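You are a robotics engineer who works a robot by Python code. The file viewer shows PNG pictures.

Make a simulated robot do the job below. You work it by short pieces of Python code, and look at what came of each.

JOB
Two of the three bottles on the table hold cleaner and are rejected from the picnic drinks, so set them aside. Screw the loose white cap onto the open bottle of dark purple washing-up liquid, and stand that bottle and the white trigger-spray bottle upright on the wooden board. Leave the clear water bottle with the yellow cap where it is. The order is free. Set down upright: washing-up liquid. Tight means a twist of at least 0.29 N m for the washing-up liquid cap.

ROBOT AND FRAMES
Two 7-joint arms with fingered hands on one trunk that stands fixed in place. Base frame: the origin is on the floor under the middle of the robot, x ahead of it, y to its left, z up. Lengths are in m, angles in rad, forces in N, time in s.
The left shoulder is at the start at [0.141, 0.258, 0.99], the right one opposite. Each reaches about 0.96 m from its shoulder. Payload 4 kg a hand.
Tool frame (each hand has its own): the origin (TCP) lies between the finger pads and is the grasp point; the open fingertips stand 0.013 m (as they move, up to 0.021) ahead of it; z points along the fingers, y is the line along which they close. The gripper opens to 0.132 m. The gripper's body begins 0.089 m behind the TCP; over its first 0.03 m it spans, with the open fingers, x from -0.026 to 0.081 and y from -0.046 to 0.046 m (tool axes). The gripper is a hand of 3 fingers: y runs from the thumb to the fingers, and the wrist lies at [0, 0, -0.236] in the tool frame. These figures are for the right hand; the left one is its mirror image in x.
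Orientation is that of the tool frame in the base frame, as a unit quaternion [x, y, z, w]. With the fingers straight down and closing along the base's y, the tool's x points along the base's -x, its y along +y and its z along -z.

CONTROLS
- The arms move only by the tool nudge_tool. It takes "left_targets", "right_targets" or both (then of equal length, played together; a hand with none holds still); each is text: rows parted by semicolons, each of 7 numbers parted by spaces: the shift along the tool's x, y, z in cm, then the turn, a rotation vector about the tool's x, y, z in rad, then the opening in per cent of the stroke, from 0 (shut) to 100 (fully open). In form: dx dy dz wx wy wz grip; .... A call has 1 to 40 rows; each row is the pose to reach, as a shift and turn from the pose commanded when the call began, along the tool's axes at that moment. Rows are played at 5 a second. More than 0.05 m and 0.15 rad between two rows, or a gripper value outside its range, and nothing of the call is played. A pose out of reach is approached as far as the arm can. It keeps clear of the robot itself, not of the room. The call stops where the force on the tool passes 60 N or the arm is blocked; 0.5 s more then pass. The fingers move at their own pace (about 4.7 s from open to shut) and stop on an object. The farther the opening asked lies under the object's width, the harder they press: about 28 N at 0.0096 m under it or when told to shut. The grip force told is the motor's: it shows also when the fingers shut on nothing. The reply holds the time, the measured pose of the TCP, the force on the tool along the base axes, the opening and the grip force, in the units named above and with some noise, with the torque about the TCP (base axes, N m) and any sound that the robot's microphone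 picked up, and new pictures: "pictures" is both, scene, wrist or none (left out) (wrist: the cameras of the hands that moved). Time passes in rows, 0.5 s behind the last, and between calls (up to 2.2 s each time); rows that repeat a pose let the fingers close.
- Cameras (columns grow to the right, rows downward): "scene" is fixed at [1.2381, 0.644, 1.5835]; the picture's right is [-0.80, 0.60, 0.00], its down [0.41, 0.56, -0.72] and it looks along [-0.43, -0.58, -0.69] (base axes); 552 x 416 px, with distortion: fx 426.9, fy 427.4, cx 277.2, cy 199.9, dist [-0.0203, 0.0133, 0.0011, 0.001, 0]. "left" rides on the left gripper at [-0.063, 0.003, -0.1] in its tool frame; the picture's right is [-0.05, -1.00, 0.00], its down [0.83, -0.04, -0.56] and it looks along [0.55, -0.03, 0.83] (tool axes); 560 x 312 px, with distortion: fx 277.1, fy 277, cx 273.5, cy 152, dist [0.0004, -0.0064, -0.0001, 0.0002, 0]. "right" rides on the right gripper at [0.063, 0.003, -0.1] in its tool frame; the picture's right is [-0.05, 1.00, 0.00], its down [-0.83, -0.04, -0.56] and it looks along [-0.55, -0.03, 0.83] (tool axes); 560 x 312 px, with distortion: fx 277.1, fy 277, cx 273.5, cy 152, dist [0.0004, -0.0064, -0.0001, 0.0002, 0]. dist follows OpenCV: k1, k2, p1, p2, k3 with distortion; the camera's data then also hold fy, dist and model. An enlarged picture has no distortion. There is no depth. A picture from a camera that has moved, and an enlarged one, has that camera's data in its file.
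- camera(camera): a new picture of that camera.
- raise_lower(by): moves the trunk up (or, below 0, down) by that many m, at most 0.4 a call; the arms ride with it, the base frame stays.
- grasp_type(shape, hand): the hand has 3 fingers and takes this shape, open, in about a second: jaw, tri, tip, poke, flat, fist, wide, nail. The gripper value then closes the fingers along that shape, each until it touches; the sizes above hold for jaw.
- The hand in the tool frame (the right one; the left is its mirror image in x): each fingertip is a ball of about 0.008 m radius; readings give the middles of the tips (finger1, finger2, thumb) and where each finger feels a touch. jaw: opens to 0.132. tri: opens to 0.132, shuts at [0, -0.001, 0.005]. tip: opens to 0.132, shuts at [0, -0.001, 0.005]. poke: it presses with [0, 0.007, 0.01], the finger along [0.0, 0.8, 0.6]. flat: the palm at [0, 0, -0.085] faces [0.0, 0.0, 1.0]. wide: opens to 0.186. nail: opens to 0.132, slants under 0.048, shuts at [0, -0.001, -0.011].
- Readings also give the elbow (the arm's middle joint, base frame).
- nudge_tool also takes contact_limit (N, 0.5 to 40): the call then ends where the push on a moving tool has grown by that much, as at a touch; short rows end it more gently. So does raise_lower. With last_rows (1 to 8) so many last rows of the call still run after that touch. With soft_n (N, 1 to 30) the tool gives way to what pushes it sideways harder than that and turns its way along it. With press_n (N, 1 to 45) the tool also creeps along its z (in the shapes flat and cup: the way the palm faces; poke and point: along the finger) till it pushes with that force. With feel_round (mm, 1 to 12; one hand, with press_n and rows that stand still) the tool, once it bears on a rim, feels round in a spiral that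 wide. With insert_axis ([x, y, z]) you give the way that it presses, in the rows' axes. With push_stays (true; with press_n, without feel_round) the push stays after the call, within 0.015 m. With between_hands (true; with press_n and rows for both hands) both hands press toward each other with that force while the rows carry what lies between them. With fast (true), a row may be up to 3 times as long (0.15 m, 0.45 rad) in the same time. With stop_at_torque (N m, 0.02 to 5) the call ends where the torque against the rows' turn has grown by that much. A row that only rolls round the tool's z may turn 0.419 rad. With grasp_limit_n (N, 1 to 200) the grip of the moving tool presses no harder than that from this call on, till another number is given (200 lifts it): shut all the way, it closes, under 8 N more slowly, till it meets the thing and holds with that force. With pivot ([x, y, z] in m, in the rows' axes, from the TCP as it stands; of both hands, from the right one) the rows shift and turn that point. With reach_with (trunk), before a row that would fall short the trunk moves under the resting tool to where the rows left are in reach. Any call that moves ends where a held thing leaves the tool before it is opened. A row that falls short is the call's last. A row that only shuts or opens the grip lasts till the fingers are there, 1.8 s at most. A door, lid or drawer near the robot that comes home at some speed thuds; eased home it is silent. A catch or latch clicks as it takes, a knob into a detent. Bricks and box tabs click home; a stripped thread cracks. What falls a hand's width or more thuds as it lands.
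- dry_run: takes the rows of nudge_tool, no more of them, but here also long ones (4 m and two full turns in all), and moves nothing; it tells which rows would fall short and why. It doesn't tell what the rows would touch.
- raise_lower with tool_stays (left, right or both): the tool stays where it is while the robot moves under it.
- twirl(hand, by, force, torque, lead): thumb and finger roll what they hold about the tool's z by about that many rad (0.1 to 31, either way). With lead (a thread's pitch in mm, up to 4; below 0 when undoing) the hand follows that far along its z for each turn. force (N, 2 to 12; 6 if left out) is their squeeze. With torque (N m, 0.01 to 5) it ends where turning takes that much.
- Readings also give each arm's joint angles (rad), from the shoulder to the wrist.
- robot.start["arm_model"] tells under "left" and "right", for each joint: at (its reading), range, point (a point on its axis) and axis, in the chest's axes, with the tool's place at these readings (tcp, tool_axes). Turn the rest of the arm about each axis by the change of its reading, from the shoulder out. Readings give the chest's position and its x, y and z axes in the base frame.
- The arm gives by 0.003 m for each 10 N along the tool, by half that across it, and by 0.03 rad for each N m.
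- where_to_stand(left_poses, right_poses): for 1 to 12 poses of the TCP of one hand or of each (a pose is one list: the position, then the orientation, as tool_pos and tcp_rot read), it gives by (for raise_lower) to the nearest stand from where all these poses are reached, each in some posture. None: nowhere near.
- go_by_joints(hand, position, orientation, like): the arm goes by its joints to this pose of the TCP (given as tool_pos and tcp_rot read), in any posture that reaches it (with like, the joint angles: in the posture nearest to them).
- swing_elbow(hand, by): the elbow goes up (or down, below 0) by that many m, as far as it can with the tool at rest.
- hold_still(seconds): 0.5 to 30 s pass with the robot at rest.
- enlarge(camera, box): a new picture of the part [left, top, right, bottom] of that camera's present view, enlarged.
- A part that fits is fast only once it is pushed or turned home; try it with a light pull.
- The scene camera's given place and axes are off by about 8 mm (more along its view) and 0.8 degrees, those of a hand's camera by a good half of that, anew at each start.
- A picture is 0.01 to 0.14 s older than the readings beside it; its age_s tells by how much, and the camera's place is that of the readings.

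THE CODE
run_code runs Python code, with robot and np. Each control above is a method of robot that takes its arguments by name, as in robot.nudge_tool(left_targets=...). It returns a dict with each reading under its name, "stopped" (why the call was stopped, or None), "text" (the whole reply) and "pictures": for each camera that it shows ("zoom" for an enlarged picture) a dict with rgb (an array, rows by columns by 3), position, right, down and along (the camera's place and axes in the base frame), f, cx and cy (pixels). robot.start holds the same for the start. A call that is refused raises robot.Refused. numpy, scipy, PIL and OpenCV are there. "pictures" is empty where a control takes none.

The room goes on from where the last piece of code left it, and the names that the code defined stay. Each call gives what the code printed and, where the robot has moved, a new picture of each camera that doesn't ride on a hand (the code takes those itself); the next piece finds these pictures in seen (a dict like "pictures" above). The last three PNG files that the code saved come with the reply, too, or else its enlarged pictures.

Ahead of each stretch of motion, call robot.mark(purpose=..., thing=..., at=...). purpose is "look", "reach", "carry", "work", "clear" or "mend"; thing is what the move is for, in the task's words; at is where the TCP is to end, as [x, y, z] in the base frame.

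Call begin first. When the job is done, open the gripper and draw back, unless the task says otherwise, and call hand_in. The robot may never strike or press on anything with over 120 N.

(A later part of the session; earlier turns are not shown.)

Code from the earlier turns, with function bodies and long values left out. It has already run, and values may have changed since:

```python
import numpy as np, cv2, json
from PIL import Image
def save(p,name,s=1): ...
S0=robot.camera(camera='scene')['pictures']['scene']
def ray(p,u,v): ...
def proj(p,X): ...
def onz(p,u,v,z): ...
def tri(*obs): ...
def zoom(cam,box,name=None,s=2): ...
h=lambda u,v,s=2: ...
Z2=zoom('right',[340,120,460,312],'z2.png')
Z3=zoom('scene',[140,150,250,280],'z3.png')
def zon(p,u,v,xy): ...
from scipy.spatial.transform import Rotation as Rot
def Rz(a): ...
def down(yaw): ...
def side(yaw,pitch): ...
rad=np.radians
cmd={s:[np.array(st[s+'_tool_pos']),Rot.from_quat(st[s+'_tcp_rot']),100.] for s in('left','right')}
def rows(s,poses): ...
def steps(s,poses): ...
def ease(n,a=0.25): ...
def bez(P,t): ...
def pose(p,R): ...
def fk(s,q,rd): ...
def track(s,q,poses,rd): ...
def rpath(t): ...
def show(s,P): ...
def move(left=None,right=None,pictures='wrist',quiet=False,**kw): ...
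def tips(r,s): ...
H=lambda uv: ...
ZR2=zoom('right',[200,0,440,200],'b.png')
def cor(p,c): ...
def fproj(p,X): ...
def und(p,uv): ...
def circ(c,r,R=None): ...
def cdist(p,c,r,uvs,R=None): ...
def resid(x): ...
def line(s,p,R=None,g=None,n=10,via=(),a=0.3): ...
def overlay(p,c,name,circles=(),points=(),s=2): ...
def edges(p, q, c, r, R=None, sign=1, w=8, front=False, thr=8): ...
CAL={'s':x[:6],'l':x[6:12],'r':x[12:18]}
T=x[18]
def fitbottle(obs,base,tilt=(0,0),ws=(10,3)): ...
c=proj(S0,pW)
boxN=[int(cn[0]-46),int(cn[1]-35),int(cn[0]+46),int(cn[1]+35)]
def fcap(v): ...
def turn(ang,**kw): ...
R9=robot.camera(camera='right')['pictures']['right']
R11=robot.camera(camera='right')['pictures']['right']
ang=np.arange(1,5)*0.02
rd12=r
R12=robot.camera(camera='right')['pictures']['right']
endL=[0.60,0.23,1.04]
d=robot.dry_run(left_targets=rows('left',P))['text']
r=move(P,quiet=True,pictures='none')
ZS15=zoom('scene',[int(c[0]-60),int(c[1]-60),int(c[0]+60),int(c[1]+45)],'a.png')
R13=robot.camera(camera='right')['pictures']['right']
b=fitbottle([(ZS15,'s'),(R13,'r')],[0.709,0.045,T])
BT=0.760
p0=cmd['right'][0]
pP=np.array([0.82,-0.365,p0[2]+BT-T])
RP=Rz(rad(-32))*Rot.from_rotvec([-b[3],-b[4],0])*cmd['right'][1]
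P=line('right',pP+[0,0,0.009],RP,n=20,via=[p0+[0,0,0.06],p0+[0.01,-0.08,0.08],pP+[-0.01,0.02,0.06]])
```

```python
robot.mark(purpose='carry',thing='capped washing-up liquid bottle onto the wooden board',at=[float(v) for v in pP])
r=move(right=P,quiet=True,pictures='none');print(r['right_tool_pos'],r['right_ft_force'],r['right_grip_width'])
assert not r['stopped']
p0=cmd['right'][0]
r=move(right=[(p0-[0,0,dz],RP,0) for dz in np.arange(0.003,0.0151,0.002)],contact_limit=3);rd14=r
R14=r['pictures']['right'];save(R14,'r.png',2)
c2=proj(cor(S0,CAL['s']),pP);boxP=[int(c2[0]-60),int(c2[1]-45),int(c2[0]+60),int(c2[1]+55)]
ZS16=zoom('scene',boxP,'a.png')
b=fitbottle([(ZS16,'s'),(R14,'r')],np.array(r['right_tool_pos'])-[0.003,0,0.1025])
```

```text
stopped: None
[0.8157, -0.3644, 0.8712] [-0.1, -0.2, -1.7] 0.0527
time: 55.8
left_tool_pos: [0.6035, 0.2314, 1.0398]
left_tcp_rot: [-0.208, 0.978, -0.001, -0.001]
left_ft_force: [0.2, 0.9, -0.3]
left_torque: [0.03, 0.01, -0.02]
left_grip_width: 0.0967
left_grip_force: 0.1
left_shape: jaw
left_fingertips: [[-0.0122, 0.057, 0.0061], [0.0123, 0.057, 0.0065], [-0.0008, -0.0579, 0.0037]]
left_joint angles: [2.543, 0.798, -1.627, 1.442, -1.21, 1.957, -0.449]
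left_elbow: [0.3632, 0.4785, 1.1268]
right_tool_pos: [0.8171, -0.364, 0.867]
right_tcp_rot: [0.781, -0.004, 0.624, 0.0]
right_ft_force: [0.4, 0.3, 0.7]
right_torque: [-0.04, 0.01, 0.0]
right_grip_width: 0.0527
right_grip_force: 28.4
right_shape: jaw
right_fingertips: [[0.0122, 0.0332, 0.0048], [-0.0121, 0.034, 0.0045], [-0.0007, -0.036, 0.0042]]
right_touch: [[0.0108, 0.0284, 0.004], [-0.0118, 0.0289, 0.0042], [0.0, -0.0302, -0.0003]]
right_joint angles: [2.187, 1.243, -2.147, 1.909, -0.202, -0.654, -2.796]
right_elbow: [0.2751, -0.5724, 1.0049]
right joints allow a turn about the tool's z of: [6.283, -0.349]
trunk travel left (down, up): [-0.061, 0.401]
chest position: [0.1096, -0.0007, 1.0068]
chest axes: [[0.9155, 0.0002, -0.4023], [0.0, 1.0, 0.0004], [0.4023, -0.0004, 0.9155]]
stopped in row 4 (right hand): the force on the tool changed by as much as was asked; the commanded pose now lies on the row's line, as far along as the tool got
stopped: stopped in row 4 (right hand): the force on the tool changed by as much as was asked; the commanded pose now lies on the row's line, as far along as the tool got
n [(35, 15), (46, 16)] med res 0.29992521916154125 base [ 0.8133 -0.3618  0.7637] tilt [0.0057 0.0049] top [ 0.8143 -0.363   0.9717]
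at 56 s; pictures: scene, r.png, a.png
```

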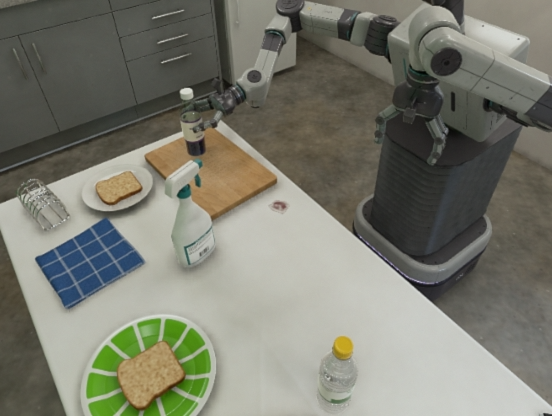

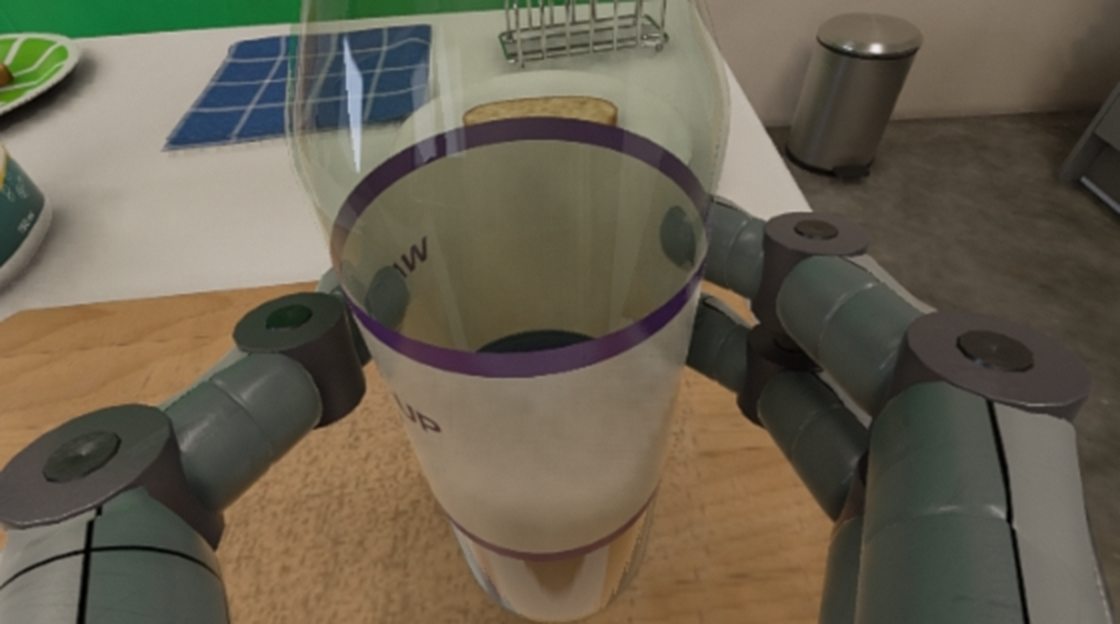

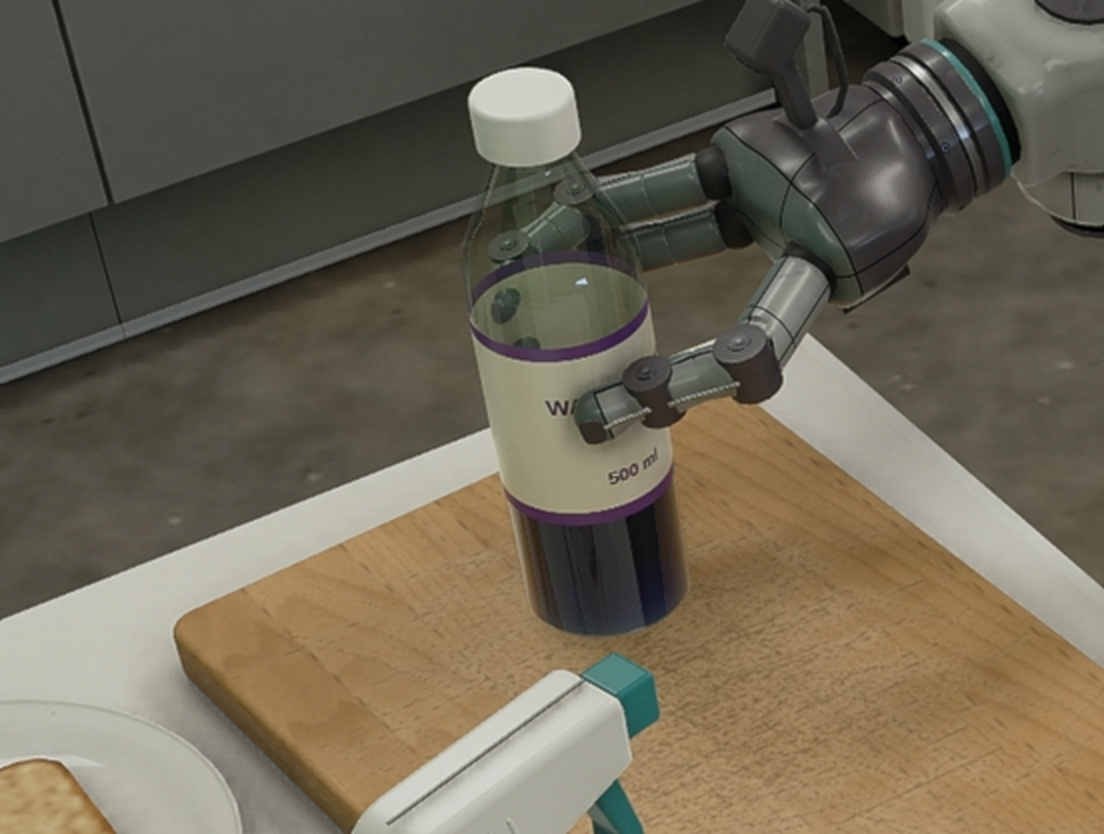

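```python
BT=0.7645
def tc(*o): return tri(*[(cor(p,CAL[c]),*h(*uv)) for c,p,uv in o])
A=tc(('s',Z3,(663,470)),('r',ZR2,(697,248)),('r',R9,(935,28)));print('+y top near',A)
Bn=tc(('s',Z3,(682,604)),('r',ZR2,(667,398)),('r',R9,(884,159)),('r',Z2,(549,367)));print('+y bot near',Bn)
Cn=tc(('r',ZR2,(818,230)),('r',Z2,(537,482)));print('-y top near',Cn)
Dn=tc(('r',ZR2,(757,430)),('r',Z2,(495,371)),('r',R9,(958,179)));print('-y bot near',Dn)
q=cor(Z3,CAL['s'])
E=onz(q,*h(481,620),A[0][2]);F=onz(q,*h(510,738),Bn[0][2]);print('+y far',E,F)
print('yaw',np.degrees(np.arctan2(*(E-A[0])[[1,0]])),np.degrees(np.arctan2(*(F-Bn[0])[[1,0]])))
print('centre',(E+Cn[0])/2,(F+Dn[0])/2)
Sxy=((E+Cn[0])/2+(F+Dn[0])/2)[:2]/2
print('collar',zon(q,*h(482,265),Sxy),'top',zon(q,*h(455,140),Sxy))
zt=zon(q,*h(455,140),Sxy)[2]
print(onz(q,*h(392,186),zt),onz(q,*h(543,77),zt),onz(q,*h(583,63),zt-.003))
```

```text
+y top near (array([ 0.9543, -0.0099,  0.8279]), [0.0012599829717240827, 0.0008788854746615651, 0.0019511846576962817])
+y bot near (array([ 0.9584, -0.0098,  0.7568]), [0.0021800632712050028, 0.0005434104091429854, 0.0019914813020316968, 0.0007099666430436177])
-y top near (array([ 0.9683, -0.0447,  0.8381]), [0.0003222571013334978, 0.00032225710133338575])
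-y bot near (array([ 0.961 , -0.0469,  0.755 ]), [0.0010010272287474431, 0.0007760276732429511, 0.00023929352189251847])
+y far [1.0427 0.0126 0.8279] [1.0429 0.0106 0.7568]
yaw 14.272388257627737 13.540086806734532
centre [ 1.0055 -0.0161  0.833 ] [ 1.0019 -0.0181  0.7559]
collar [ 1.0029 -0.0168  0.9571] top [ 1.0023 -0.0166  1.0121]
[ 1.0286 -0.0085  1.0121] [ 0.9644 -0.0279  1.0121] [ 0.9488 -0.0299  1.0091]
at 56 s; pictures: none, as the robot has not moved
```

```python
yawS=rad(14);Sxy=np.array([1.003,-0.017]);nS=np.array([-np.sin(yawS),np.cos(yawS),0])
o,d=ray(q,*h(584,240));X=o+d*((np.r_[Sxy,0]-o)@nS)/(d@nS);print('trigger tip',X)
RS=side(yawS,rad(8));zS=RS.apply([0,0,1]);gS=np.r_[Sxy,0.833]-0.004*zS
print('camera corner',gS+RS.apply([0.081,0,-0.089]))
preS=gS-0.13*zS+[0,0,0.01]
p0=cmd['right'][0];cmd['right'][2]=70
P=[(p0,cmd['right'][1],70)]+line('right',preS,RS,g=70,n=24,via=[p0+[-0.10,0,0.01],p0+[-0.13,0,0.015],[0.70,-0.20,0.885],preS-0.10*zS])
def clear(P,xy):
    pts=np.array([[0,s*y,z] for s in(1,-1) for y,z in[(0.056,0.005),(0.068,-0.015),(0.072,-0.045),(0.046,-0.09),(0.05,-0.23)]])
    return [round(float(np.min(np.linalg.norm((p+R.apply(pts))[:,:2]-xy,axis=1))-0.031-0.009),3) for p,R,g in P]
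cl=clear(P,b[:2]);print(cl,steps('right',P))
d=robot.dry_run(right_targets=rows('right',P+[(gS,RS,70)]))['text'];print(d)
assert d.startswith('every row') and min(cl)>0.009 and steps('right',P)[0]<0.05
robot.mark(purpose='clear',thing='washing-up liquid bottle on the board',at=[float(v) for v in p0])
r=move(right=P[:1],quiet=True,pictures='none');print(r['right_grip_width'],r.get('right_touch'))
robot.mark(purpose='reach',thing='white trigger-spray bottle',at=[float(v) for v in gS])
r=move(right=P[1:]);rd15=r
R15=r['pictures']['right']
axis=[np.r_[Sxy,z]-k*np.array([np.cos(yawS),np.sin(yawS),0]) for z in(T,0.79,0.833) for k in(0.052,)]+[np.r_[Sxy,z] for z in(0.833,0.88,0.92)]
overlay(R15,'r','r.png',[],axis);ZS17=zoom('scene',[130,70,300,280],'a.png')
```

```text
trigger tip [ 0.9613 -0.0274  0.9377]
camera corner [ 0.9246 -0.0366  0.9262]
[0.015, 0.014, 0.014, 0.015, 0.019, 0.026, 0.033, 0.039, 0.043, 0.045, 0.046, 0.049, 0.056, 0.068, 0.085, 0.102, 0.123, 0.142, 0.158, 0.171, 0.18, 0.187, 0.192, 0.194, 0.195] (np.float64(0.03443745610076725), 0.015699588100259662)
every row is in reach
right fingertips at the last pose, as now bent (base frame): [[1.013, -0.05, 0.845], [1.01, -0.052, 0.821], [0.994, 0.016, 0.833]]
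stopped: None
0.0914 None
time: 63.2
left_tool_pos: [0.6036, 0.2326, 1.0383]
left_tcp_rot: [-0.208, 0.978, -0.001, -0.001]
left_ft_force: [0.0, 0.3, 0.6]
left_torque: [0.01, 0.04, 0.0]
left_grip_width: 0.0967
left_grip_force: 0.0
left_shape: jaw
left_fingertips: [[-0.0122, 0.057, 0.0061], [0.0123, 0.057, 0.0065], [-0.0008, -0.0579, 0.0037]]
left_joint angles: [2.545, 0.799, -1.627, 1.443, -1.21, 1.957, -0.447]
left_elbow: [0.3609, 0.4799, 1.1302]
right_tool_pos: [0.8736, -0.0509, 0.8623]
right_tcp_rot: [0.749, 0.09, 0.651, -0.08]
right_ft_force: [0.1, -0.7, 0.5]
right_torque: [0.02, 0.0, 0.0]
right_grip_width: 0.0915
right_grip_force: 0.1
right_shape: jaw
right_fingertips: [[0.0125, 0.0536, 0.0047], [-0.0118, 0.0537, 0.0048], [0.0, -0.055, 0.0044]]
right_joint angles: [2.051, 0.557, -2.042, 1.623, -0.194, -0.819, -2.665]
right_elbow: [0.4424, -0.4133, 0.9992]
right joints allow a turn about the tool's z of: [5.061, -0.873]
trunk travel left (down, up): [-0.061, 0.401]
chest position: [0.1107, 0.0003, 1.0062]
chest axes: [[0.9151, -0.0002, -0.4031], [0.0, 1.0, -0.0005], [0.4031, 0.0005, 0.9151]]
stopped: None
at 63 s; pictures: scene, r.png, a.png
```

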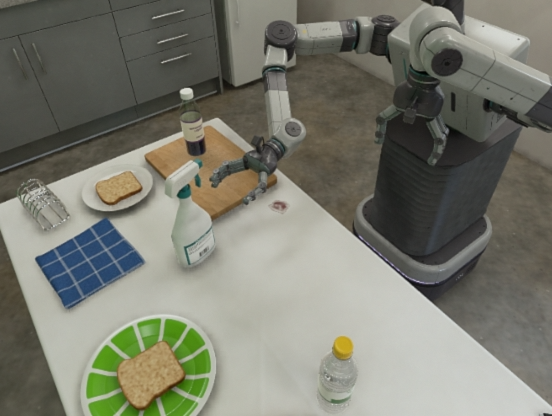

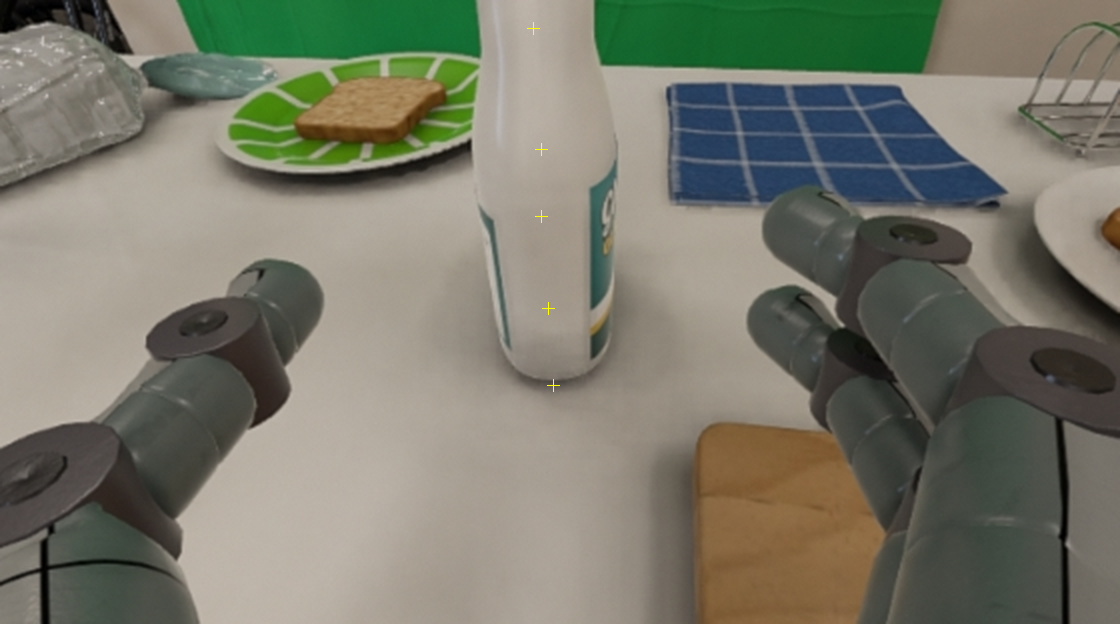

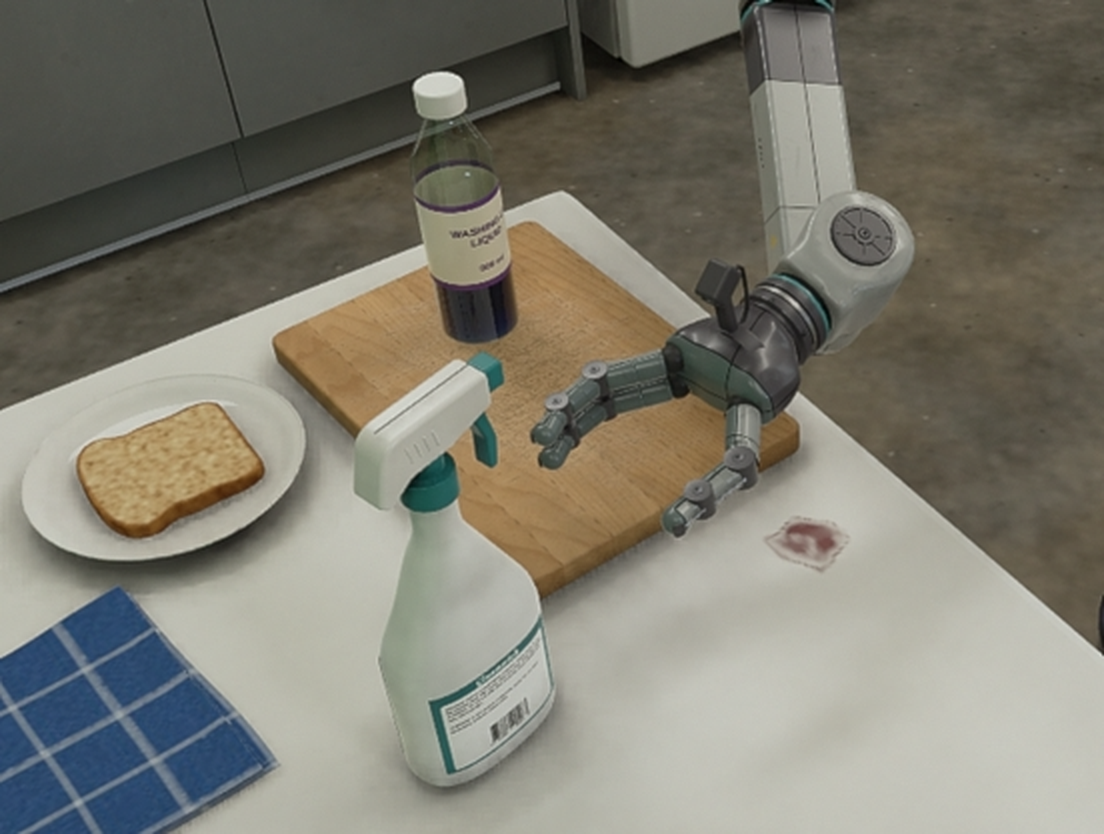

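```python
Sxy=np.array([1.0034,-0.0185]);gS=np.r_[Sxy,0.831]-0.003*zS
robot.mark(purpose='reach',thing='white trigger-spray bottle',at=[float(v) for v in gS])
r=move(right=line('right',gS,RS,g=66,n=10,via=[gS-0.06*zS]),quiet=True);rd16=r
print(r['right_tool_pos'],gS,r['right_ft_force'],r.get('right_touch'))
R16=r['pictures']['right'];overlay(R16,'r','r.png',[],[np.r_[Sxy,z] for z in(0.80,0.831,0.86)])
ZS18=zoom('scene',[140,140,260,280]);overlay(ZS18,'s','a.png',[],[*tips(r,'right')])
```

```text
stopped: None
[1.0009, -0.0214, 0.8313] [ 1.0005 -0.0192  0.8314] [-0.1, -0.5, -0.1] None
at 66 s; pictures: scene, r.png, a.png
```

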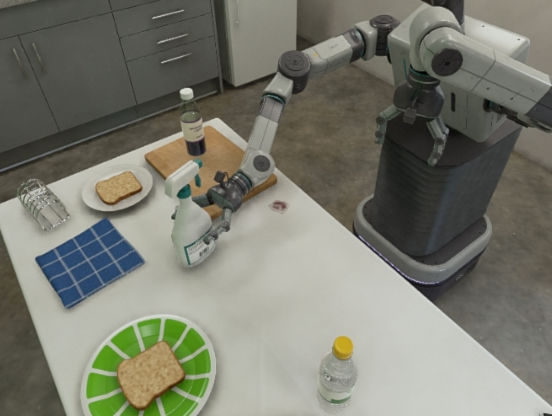

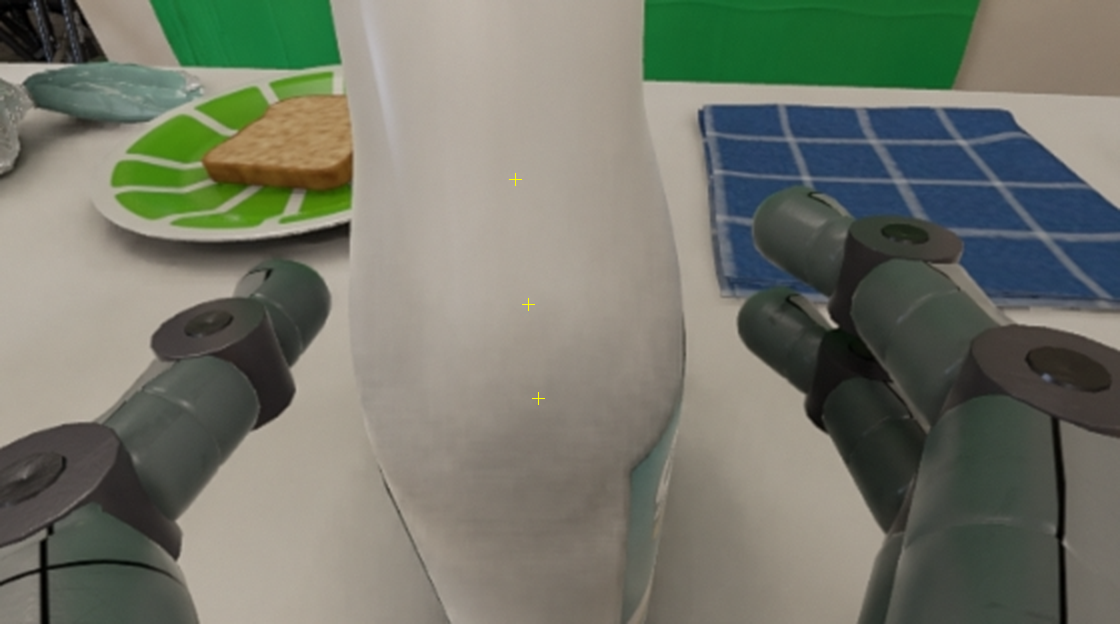

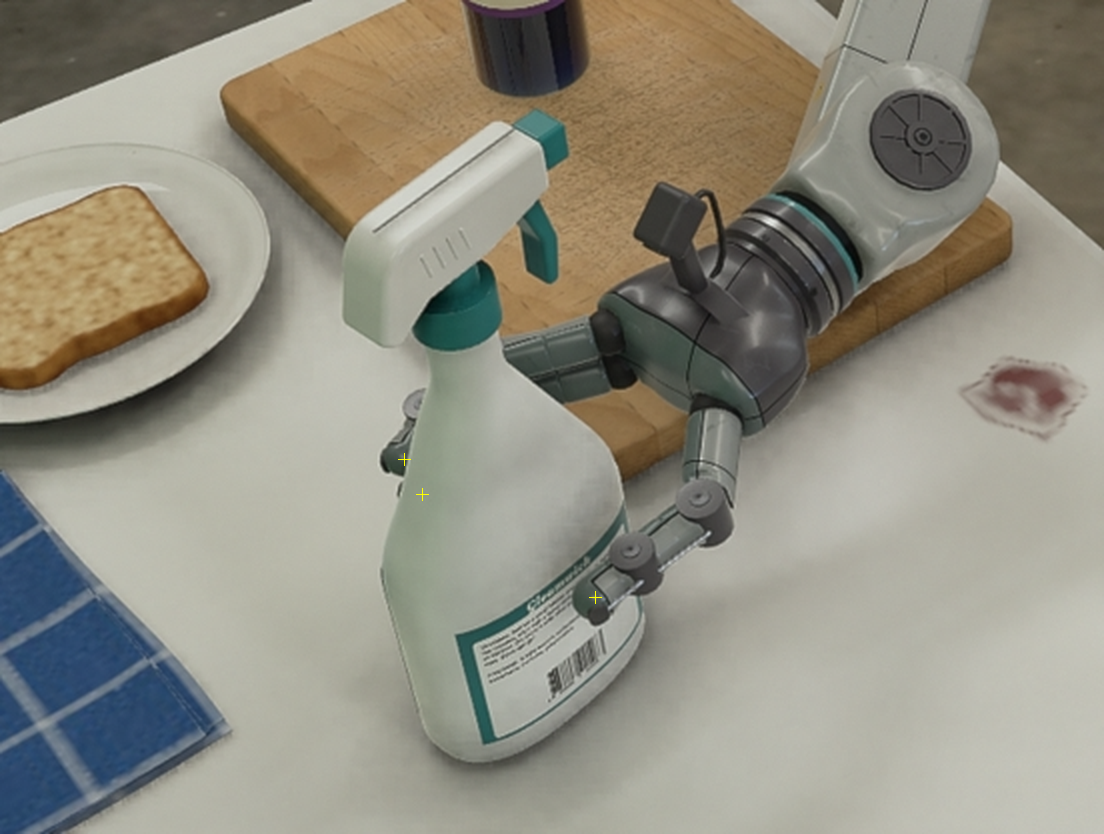

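```python
p=gS+0.0025*nS-[0,0,0.001]
robot.mark(purpose='reach',thing='white trigger-spray bottle',at=[float(v) for v in p])
r=move(right=[(p,RS,60),(p,RS,0)]);rd17=r
R17=r['pictures']['right'];save(R17,'r.png',2)
ZS19=zoom('scene',[140,140,260,280],'a.png')
```

```text
time: 68.5
left_tool_pos: [0.6039, 0.2329, 1.0381]
left_tcp_rot: [-0.208, 0.978, -0.001, -0.001]
left_ft_force: [0.7, -1.2, -0.2]
left_torque: [0.03, -0.01, 0.01]
left_grip_width: 0.0967
left_grip_force: 0.1
left_shape: jaw
left_fingertips: [[-0.0122, 0.057, 0.0061], [0.0123, 0.057, 0.0065], [-0.0008, -0.0579, 0.0037]]
left_joint angles: [2.545, 0.801, -1.625, 1.445, -1.21, 1.957, -0.447]
left_elbow: [0.3609, 0.4799, 1.1302]
right_tool_pos: [1.0012, -0.019, 0.8294]
right_tcp_rot: [0.75, 0.091, 0.65, -0.081]
right_ft_force: [2.0, -1.0, -1.2]
right_torque: [-0.02, 0.06, 0.02]
right_grip_width: 0.0497
right_grip_force: 27.8
right_shape: jaw
right_fingertips: [[0.012, 0.0324, 0.0047], [-0.0112, 0.0321, 0.0047], [-0.0003, -0.0337, 0.0033]]
right_touch: [[0.0112, 0.0269, 0.0044], [-0.0117, 0.0276, 0.0049], [0.0003, -0.0279, 0.0049]]
right_joint angles: [1.895, 0.215, -1.984, 0.901, -0.286, -0.475, -2.532]
right_elbow: [0.4782, -0.3043, 0.9509]
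right joints allow a turn about the tool's z of: [4.363, -1.047]
trunk travel left (down, up): [-0.061, 0.401]
chest position: [0.1111, 0.0002, 1.005]
chest axes: [[0.9148, -0.0004, -0.404], [0.0, 1.0, -0.0008], [0.404, 0.0007, 0.9148]]
stopped: None
at 69 s; pictures: scene, r.png, a.png
```

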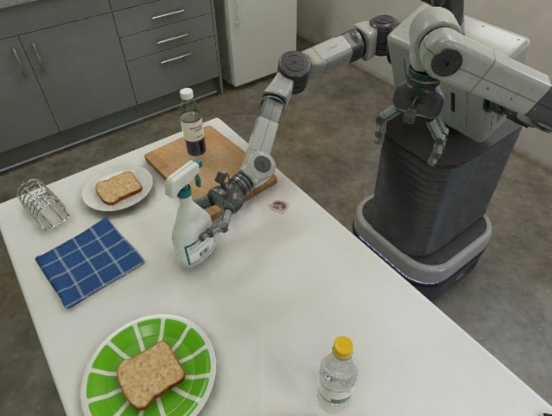

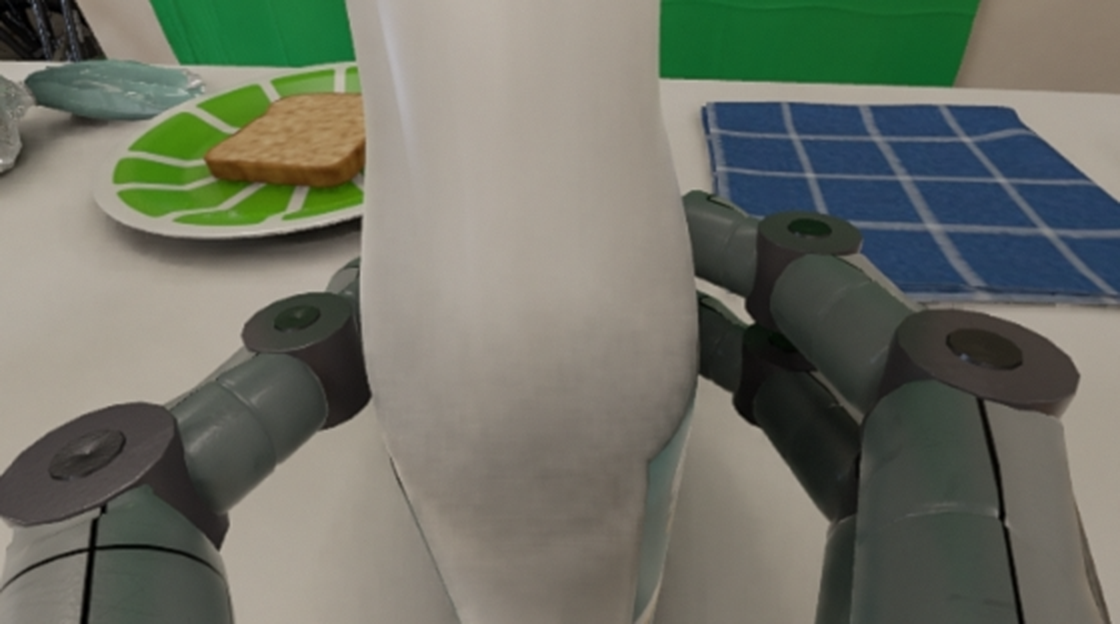

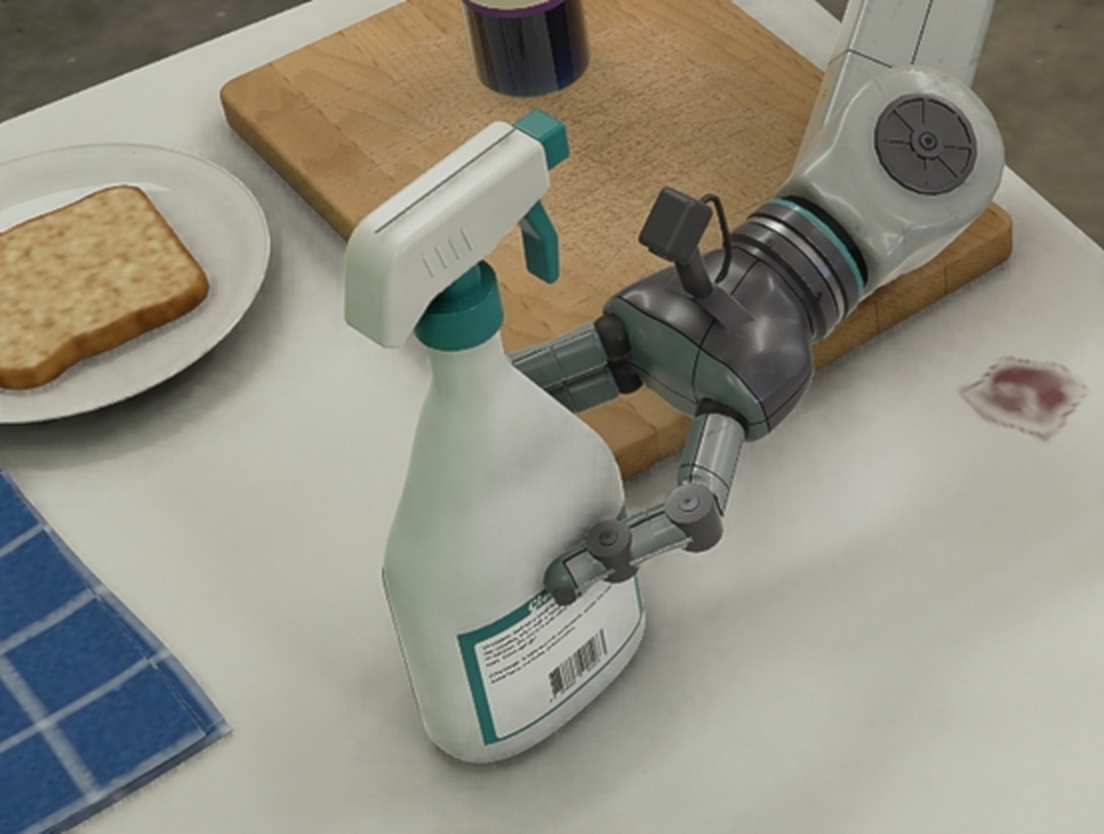

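```python
p0=cmd['right'][0].copy();pS=np.array([0.815,-0.205,p0[2]+BT-T])
robot.mark(purpose='carry',thing='white trigger-spray bottle onto the wooden board',at=[float(v) for v in pS])
r=move(right=line('right',p0+[-0.012,-0.008,0.048],n=7,via=[p0+[0,0,0.035]],a=0.4));rd18=r
R18=r['pictures']['right'];save(R18,'r.png',2)
ZS20=zoom('scene',[140,130,260,270],'a.png')
```

```text
time: 70.2
left_tool_pos: [0.6041, 0.2329, 1.0381]
left_tcp_rot: [-0.208, 0.978, -0.001, -0.001]
left_ft_force: [-0.9, 0.2, -0.1]
left_torque: [-0.01, -0.02, 0.02]
left_grip_width: 0.0967
left_grip_force: 0.1
left_shape: jaw
left_fingertips: [[-0.0122, 0.057, 0.0061], [0.0123, 0.057, 0.0065], [-0.0008, -0.0579, 0.0037]]
left_joint angles: [2.546, 0.801, -1.625, 1.447, -1.208, 1.958, -0.445]
left_elbow: [0.3593, 0.4816, 1.1294]
right_tool_pos: [0.9876, -0.0279, 0.8787]
right_tcp_rot: [0.749, 0.092, 0.652, -0.078]
right_ft_force: [0.0, -0.9, -8.1]
right_torque: [0.0, 0.04, 0.0]
right_grip_width: 0.0499
right_grip_force: 27.7
right_shape: jaw
right_fingertips: [[0.012, 0.0324, 0.0047], [-0.0112, 0.0321, 0.0047], [-0.0003, -0.0337, 0.0033]]
right_touch: [[0.011, 0.027, 0.0047], [-0.0121, 0.028, 0.0054], [-0.0007, -0.0274, 0.0045]]
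right_joint angles: [2.012, 0.293, -2.016, 1.086, -0.14, -0.534, -2.637]
right_elbow: [0.4723, -0.3285, 0.9893]
right joints allow a turn about the tool's z of: [4.538, -0.873]
trunk travel left (down, up): [-0.061, 0.401]
chest position: [0.1116, 0.0015, 1.0049]
chest axes: [[0.9144, -0.0003, -0.4047], [0.0, 1.0, -0.0008], [0.4047, 0.0007, 0.9144]]
stopped: None
at 70 s; pictures: scene, r.png, a.png
```

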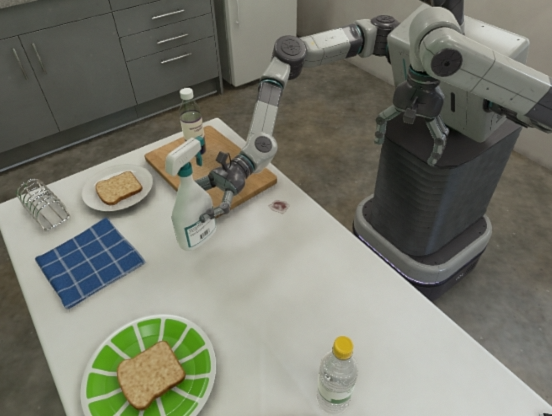

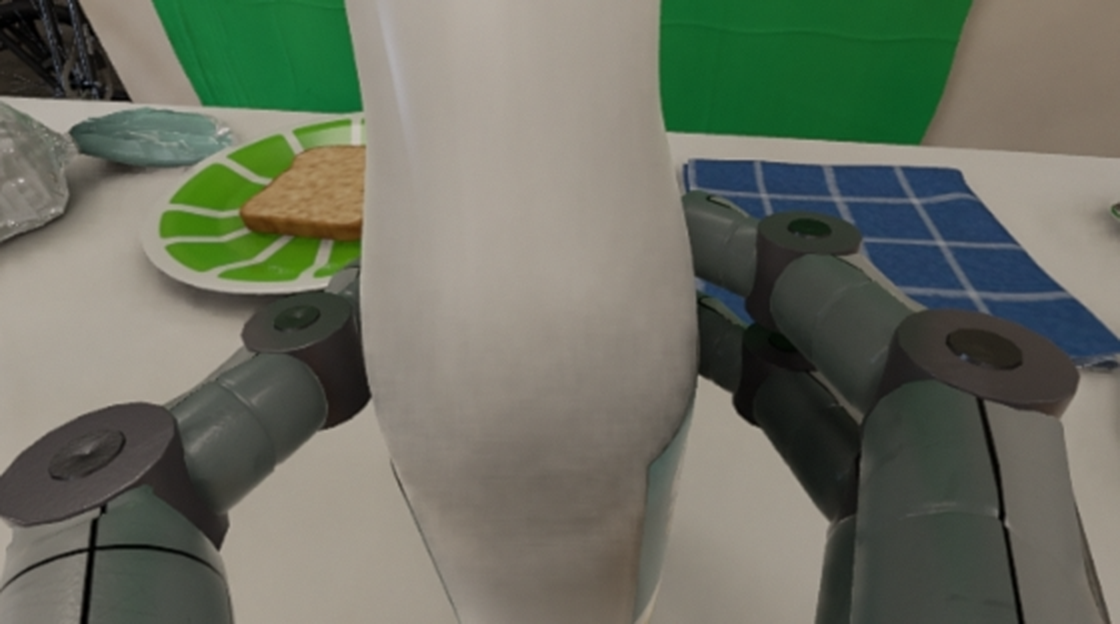

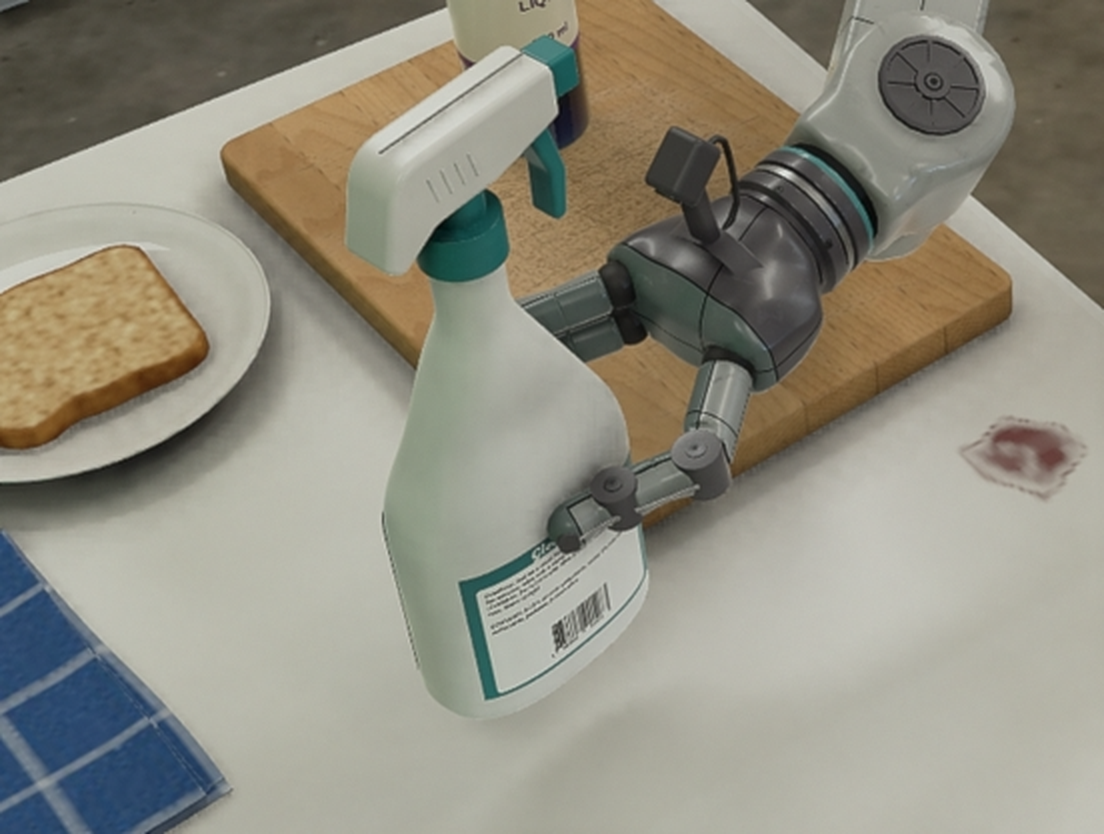

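```python
RS2=side(rad(7),rad(8));p0=cmd['right'][0]
P=line('right',pS+[0,0,0.009],RS2,n=16,via=[p0+[-0.06,-0.06,0.012],pS+[0.005,0.005,0.04]])
d=robot.dry_run(right_targets=rows('right',P))['text'];print(d,steps('right',P),min(clear(P,b[:2])))
assert d.startswith('every row')
robot.mark(purpose='carry',thing='white trigger-spray bottle onto the wooden board',at=[float(v) for v in pS])
r=move(right=P,quiet=True,pictures='none');print(r['right_tool_pos'],r['right_ft_force'],r['right_torque'],r['right_grip_width'])
assert not r['stopped'] and r['right_ft_force'][2]<-6
p0=cmd['right'][0]
r=move(right=[(p0-[0,0,dz],RS2,0) for dz in np.arange(0.003,0.0171,0.002)],contact_limit=7);rd19=r
save(r['pictures']['right'],'r.png',2)
ZS21=zoom('scene',[135,70,295,225],'a.png')
```

```text
every row is in reach
right fingertips at the last pose, as now bent (base frame): [[0.825, -0.237, 0.873], [0.822, -0.239, 0.849], [0.814, -0.172, 0.861]] (np.float64(0.02897237513806753), 0.010908307824964622) 0.047
stopped: None
[0.8134, -0.2071, 0.8606] [0.7, 0.7, -7.4] [-0.01, 0.04, 0.02] 0.0498
time: 76.6
left_tool_pos: [0.6047, 0.2307, 1.0392]
left_tcp_rot: [-0.208, 0.978, -0.001, -0.001]
left_ft_force: [0.2, 0.8, -0.5]
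left_torque: [0.03, -0.02, 0.0]
left_grip_width: 0.0967
left_grip_force: 0.1
left_shape: jaw
left_fingertips: [[-0.0122, 0.057, 0.0061], [0.0123, 0.057, 0.0065], [-0.0008, -0.0579, 0.0037]]
left_joint angles: [2.545, 0.799, -1.625, 1.442, -1.21, 1.958, -0.449]
left_elbow: [0.3617, 0.4786, 1.1298]
right_tool_pos: [0.8136, -0.206, 0.8516]
right_tcp_rot: [0.753, 0.046, 0.655, -0.041]
right_ft_force: [-0.7, -1.2, -2.1]
right_torque: [0.04, 0.06, -0.01]
right_grip_width: 0.0498
right_grip_force: 27.7
right_shape: jaw
right_fingertips: [[0.012, 0.0324, 0.0047], [-0.0112, 0.0321, 0.0047], [-0.0003, -0.0337, 0.0033]]
right_touch: [[0.011, 0.0267, 0.0053], [-0.0126, 0.0279, 0.0054], [0.0005, -0.0277, 0.0043]]
right_joint angles: [2.091, 0.963, -2.122, 1.92, -0.332, -0.862, -2.655]
right_elbow: [0.357, -0.521, 0.9981]
right joints allow a turn about the tool's z of: [6.283, -0.698]
trunk travel left (down, up): [-0.06, 0.401]
chest position: [0.1104, -0.0005, 1.0054]
chest axes: [[0.9149, 0.0, -0.4038], [0.0001, 1.0, 0.0003], [0.4038, -0.0003, 0.9149]]
stopped in row 8 (right hand): the force on the tool changed by as much as was asked; the commanded pose now lies on the row's line, as far along as the tool got
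stopped: stopped in row 8 (right hand): the force on the tool changed by as much as was asked; the commanded pose now lies on the row's line, as far along as the tool got
at 77 s; pictures: scene, r.png, a.png
```

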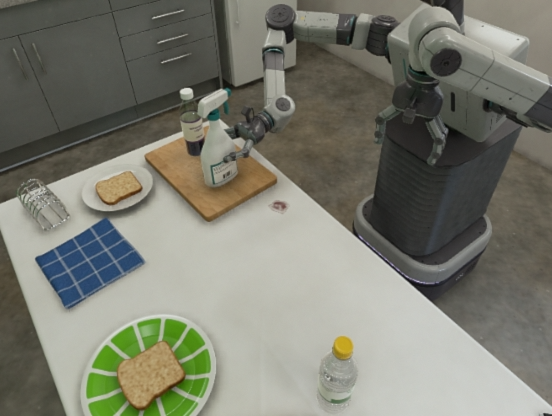

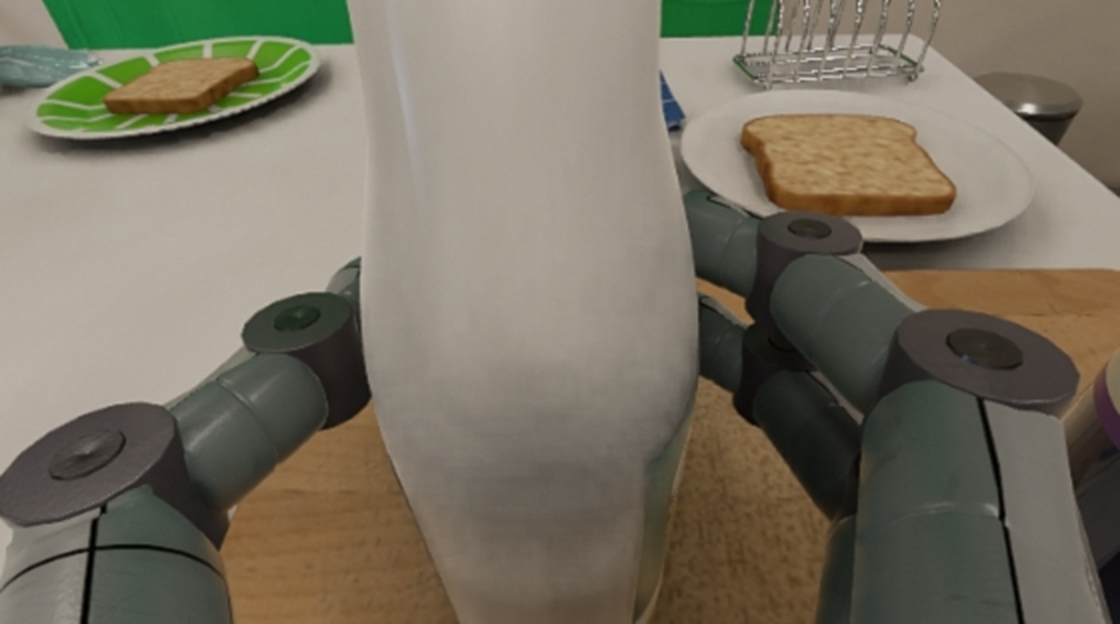

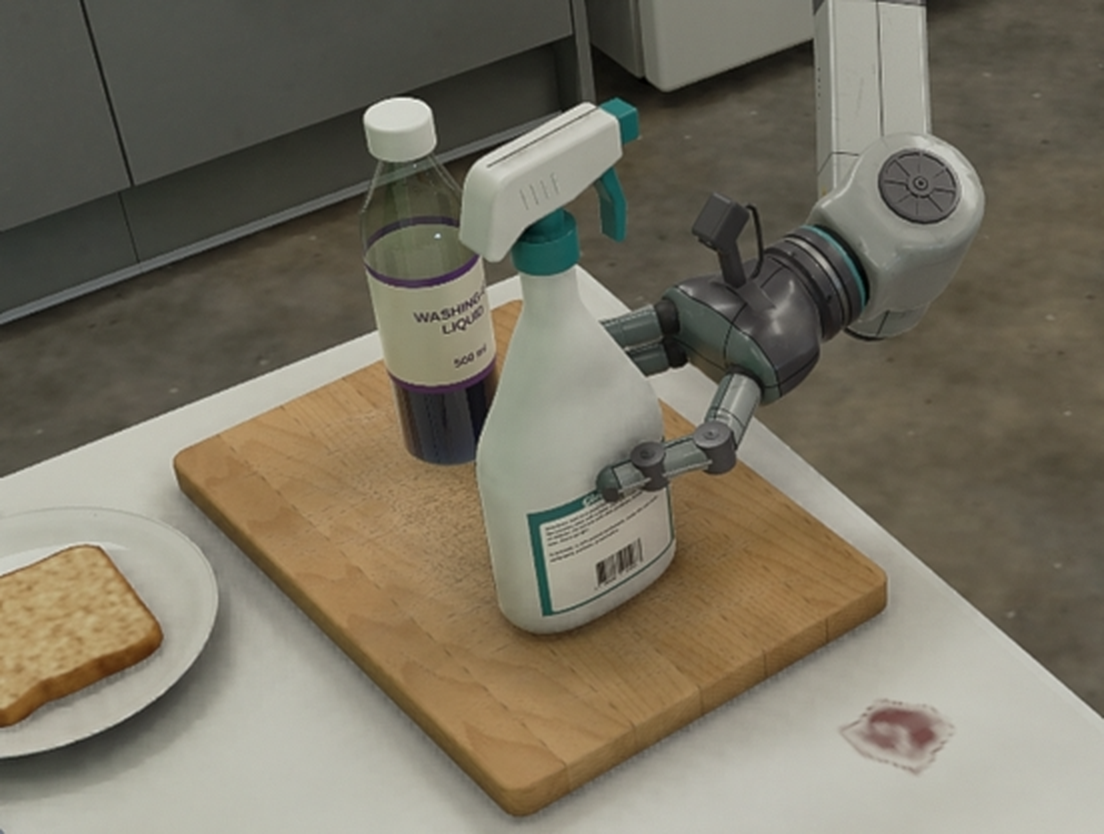

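```python
p0=cmd['right'][0].copy();R=cmd['right'][1];z=R.apply([0,0,1]);endR=p0-0.16*z+[0,0,0.03]
cmd['right'][2]=68
P=[(p0,R,68)]+line('right',endR,g=75,n=11,via=[p0-0.10*z])
d=robot.dry_run(right_targets=rows('right',P))['text'];print(d,steps('right',P),min(clear(P,b[:2])))
assert d.startswith('every row')
robot.mark(purpose='clear',thing='white trigger-spray bottle on the board',at=[float(v) for v in endR])
r=move(right=P,pictures='both')
save(r['pictures']['right'],'r.png',2)
ZS22=zoom('scene',[135,70,295,225],'a.png')
Image.fromarray(np.concatenate([S0['rgb'],r['pictures']['scene']['rgb']],1)).save('b.png')
```

```text
every row is in reach
right fingertips at the last pose, as now bent (base frame): [[0.667, -0.256, 0.914], [0.664, -0.258, 0.89], [0.657, -0.191, 0.902]] (np.float64(0.02347705641831234), 0.0) 0.046
time: 81.6
left_tool_pos: [0.6043, 0.2307, 1.0397]
left_tcp_rot: [-0.208, 0.978, -0.001, -0.001]
left_ft_force: [0.1, -0.8, 0.5]
left_torque: [0.01, 0.02, -0.02]
left_grip_width: 0.0967
left_grip_force: 0.0
left_shape: jaw
left_fingertips: [[-0.0122, 0.057, 0.0061], [0.0123, 0.057, 0.0065], [-0.0008, -0.0579, 0.0037]]
left_joint angles: [2.548, 0.798, -1.623, 1.438, -1.208, 1.962, -0.449]
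left_elbow: [0.361, 0.4807, 1.1283]
right_tool_pos: [0.6555, -0.2236, 0.9031]
right_tcp_rot: [0.753, 0.047, 0.656, -0.04]
right_ft_force: [0.2, -0.2, -0.2]
right_torque: [0.0, 0.0, 0.02]
right_grip_width: 0.0988
right_grip_force: 0.1
right_shape: jaw
right_fingertips: [[0.0123, 0.0568, 0.0063], [-0.0116, 0.0572, 0.0054], [0.0, -0.0581, 0.0039]]
right_joint angles: [2.192, 1.344, -2.19, 2.478, -0.325, -1.026, -2.885]
right_elbow: [0.2425, -0.5822, 0.9914]
right joints allow a turn about the tool's z of: [6.109, -0.175]
trunk travel left (down, up): [-0.06, 0.402]
chest position: [0.1104, -0.0003, 1.0031]
chest axes: [[0.9141, 0.0001, -0.4055], [0.0, 1.0, 0.0003], [0.4055, -0.0003, 0.9141]]
stopped: None
at 82 s; pictures: scene, r.png, a.png, b.png
```

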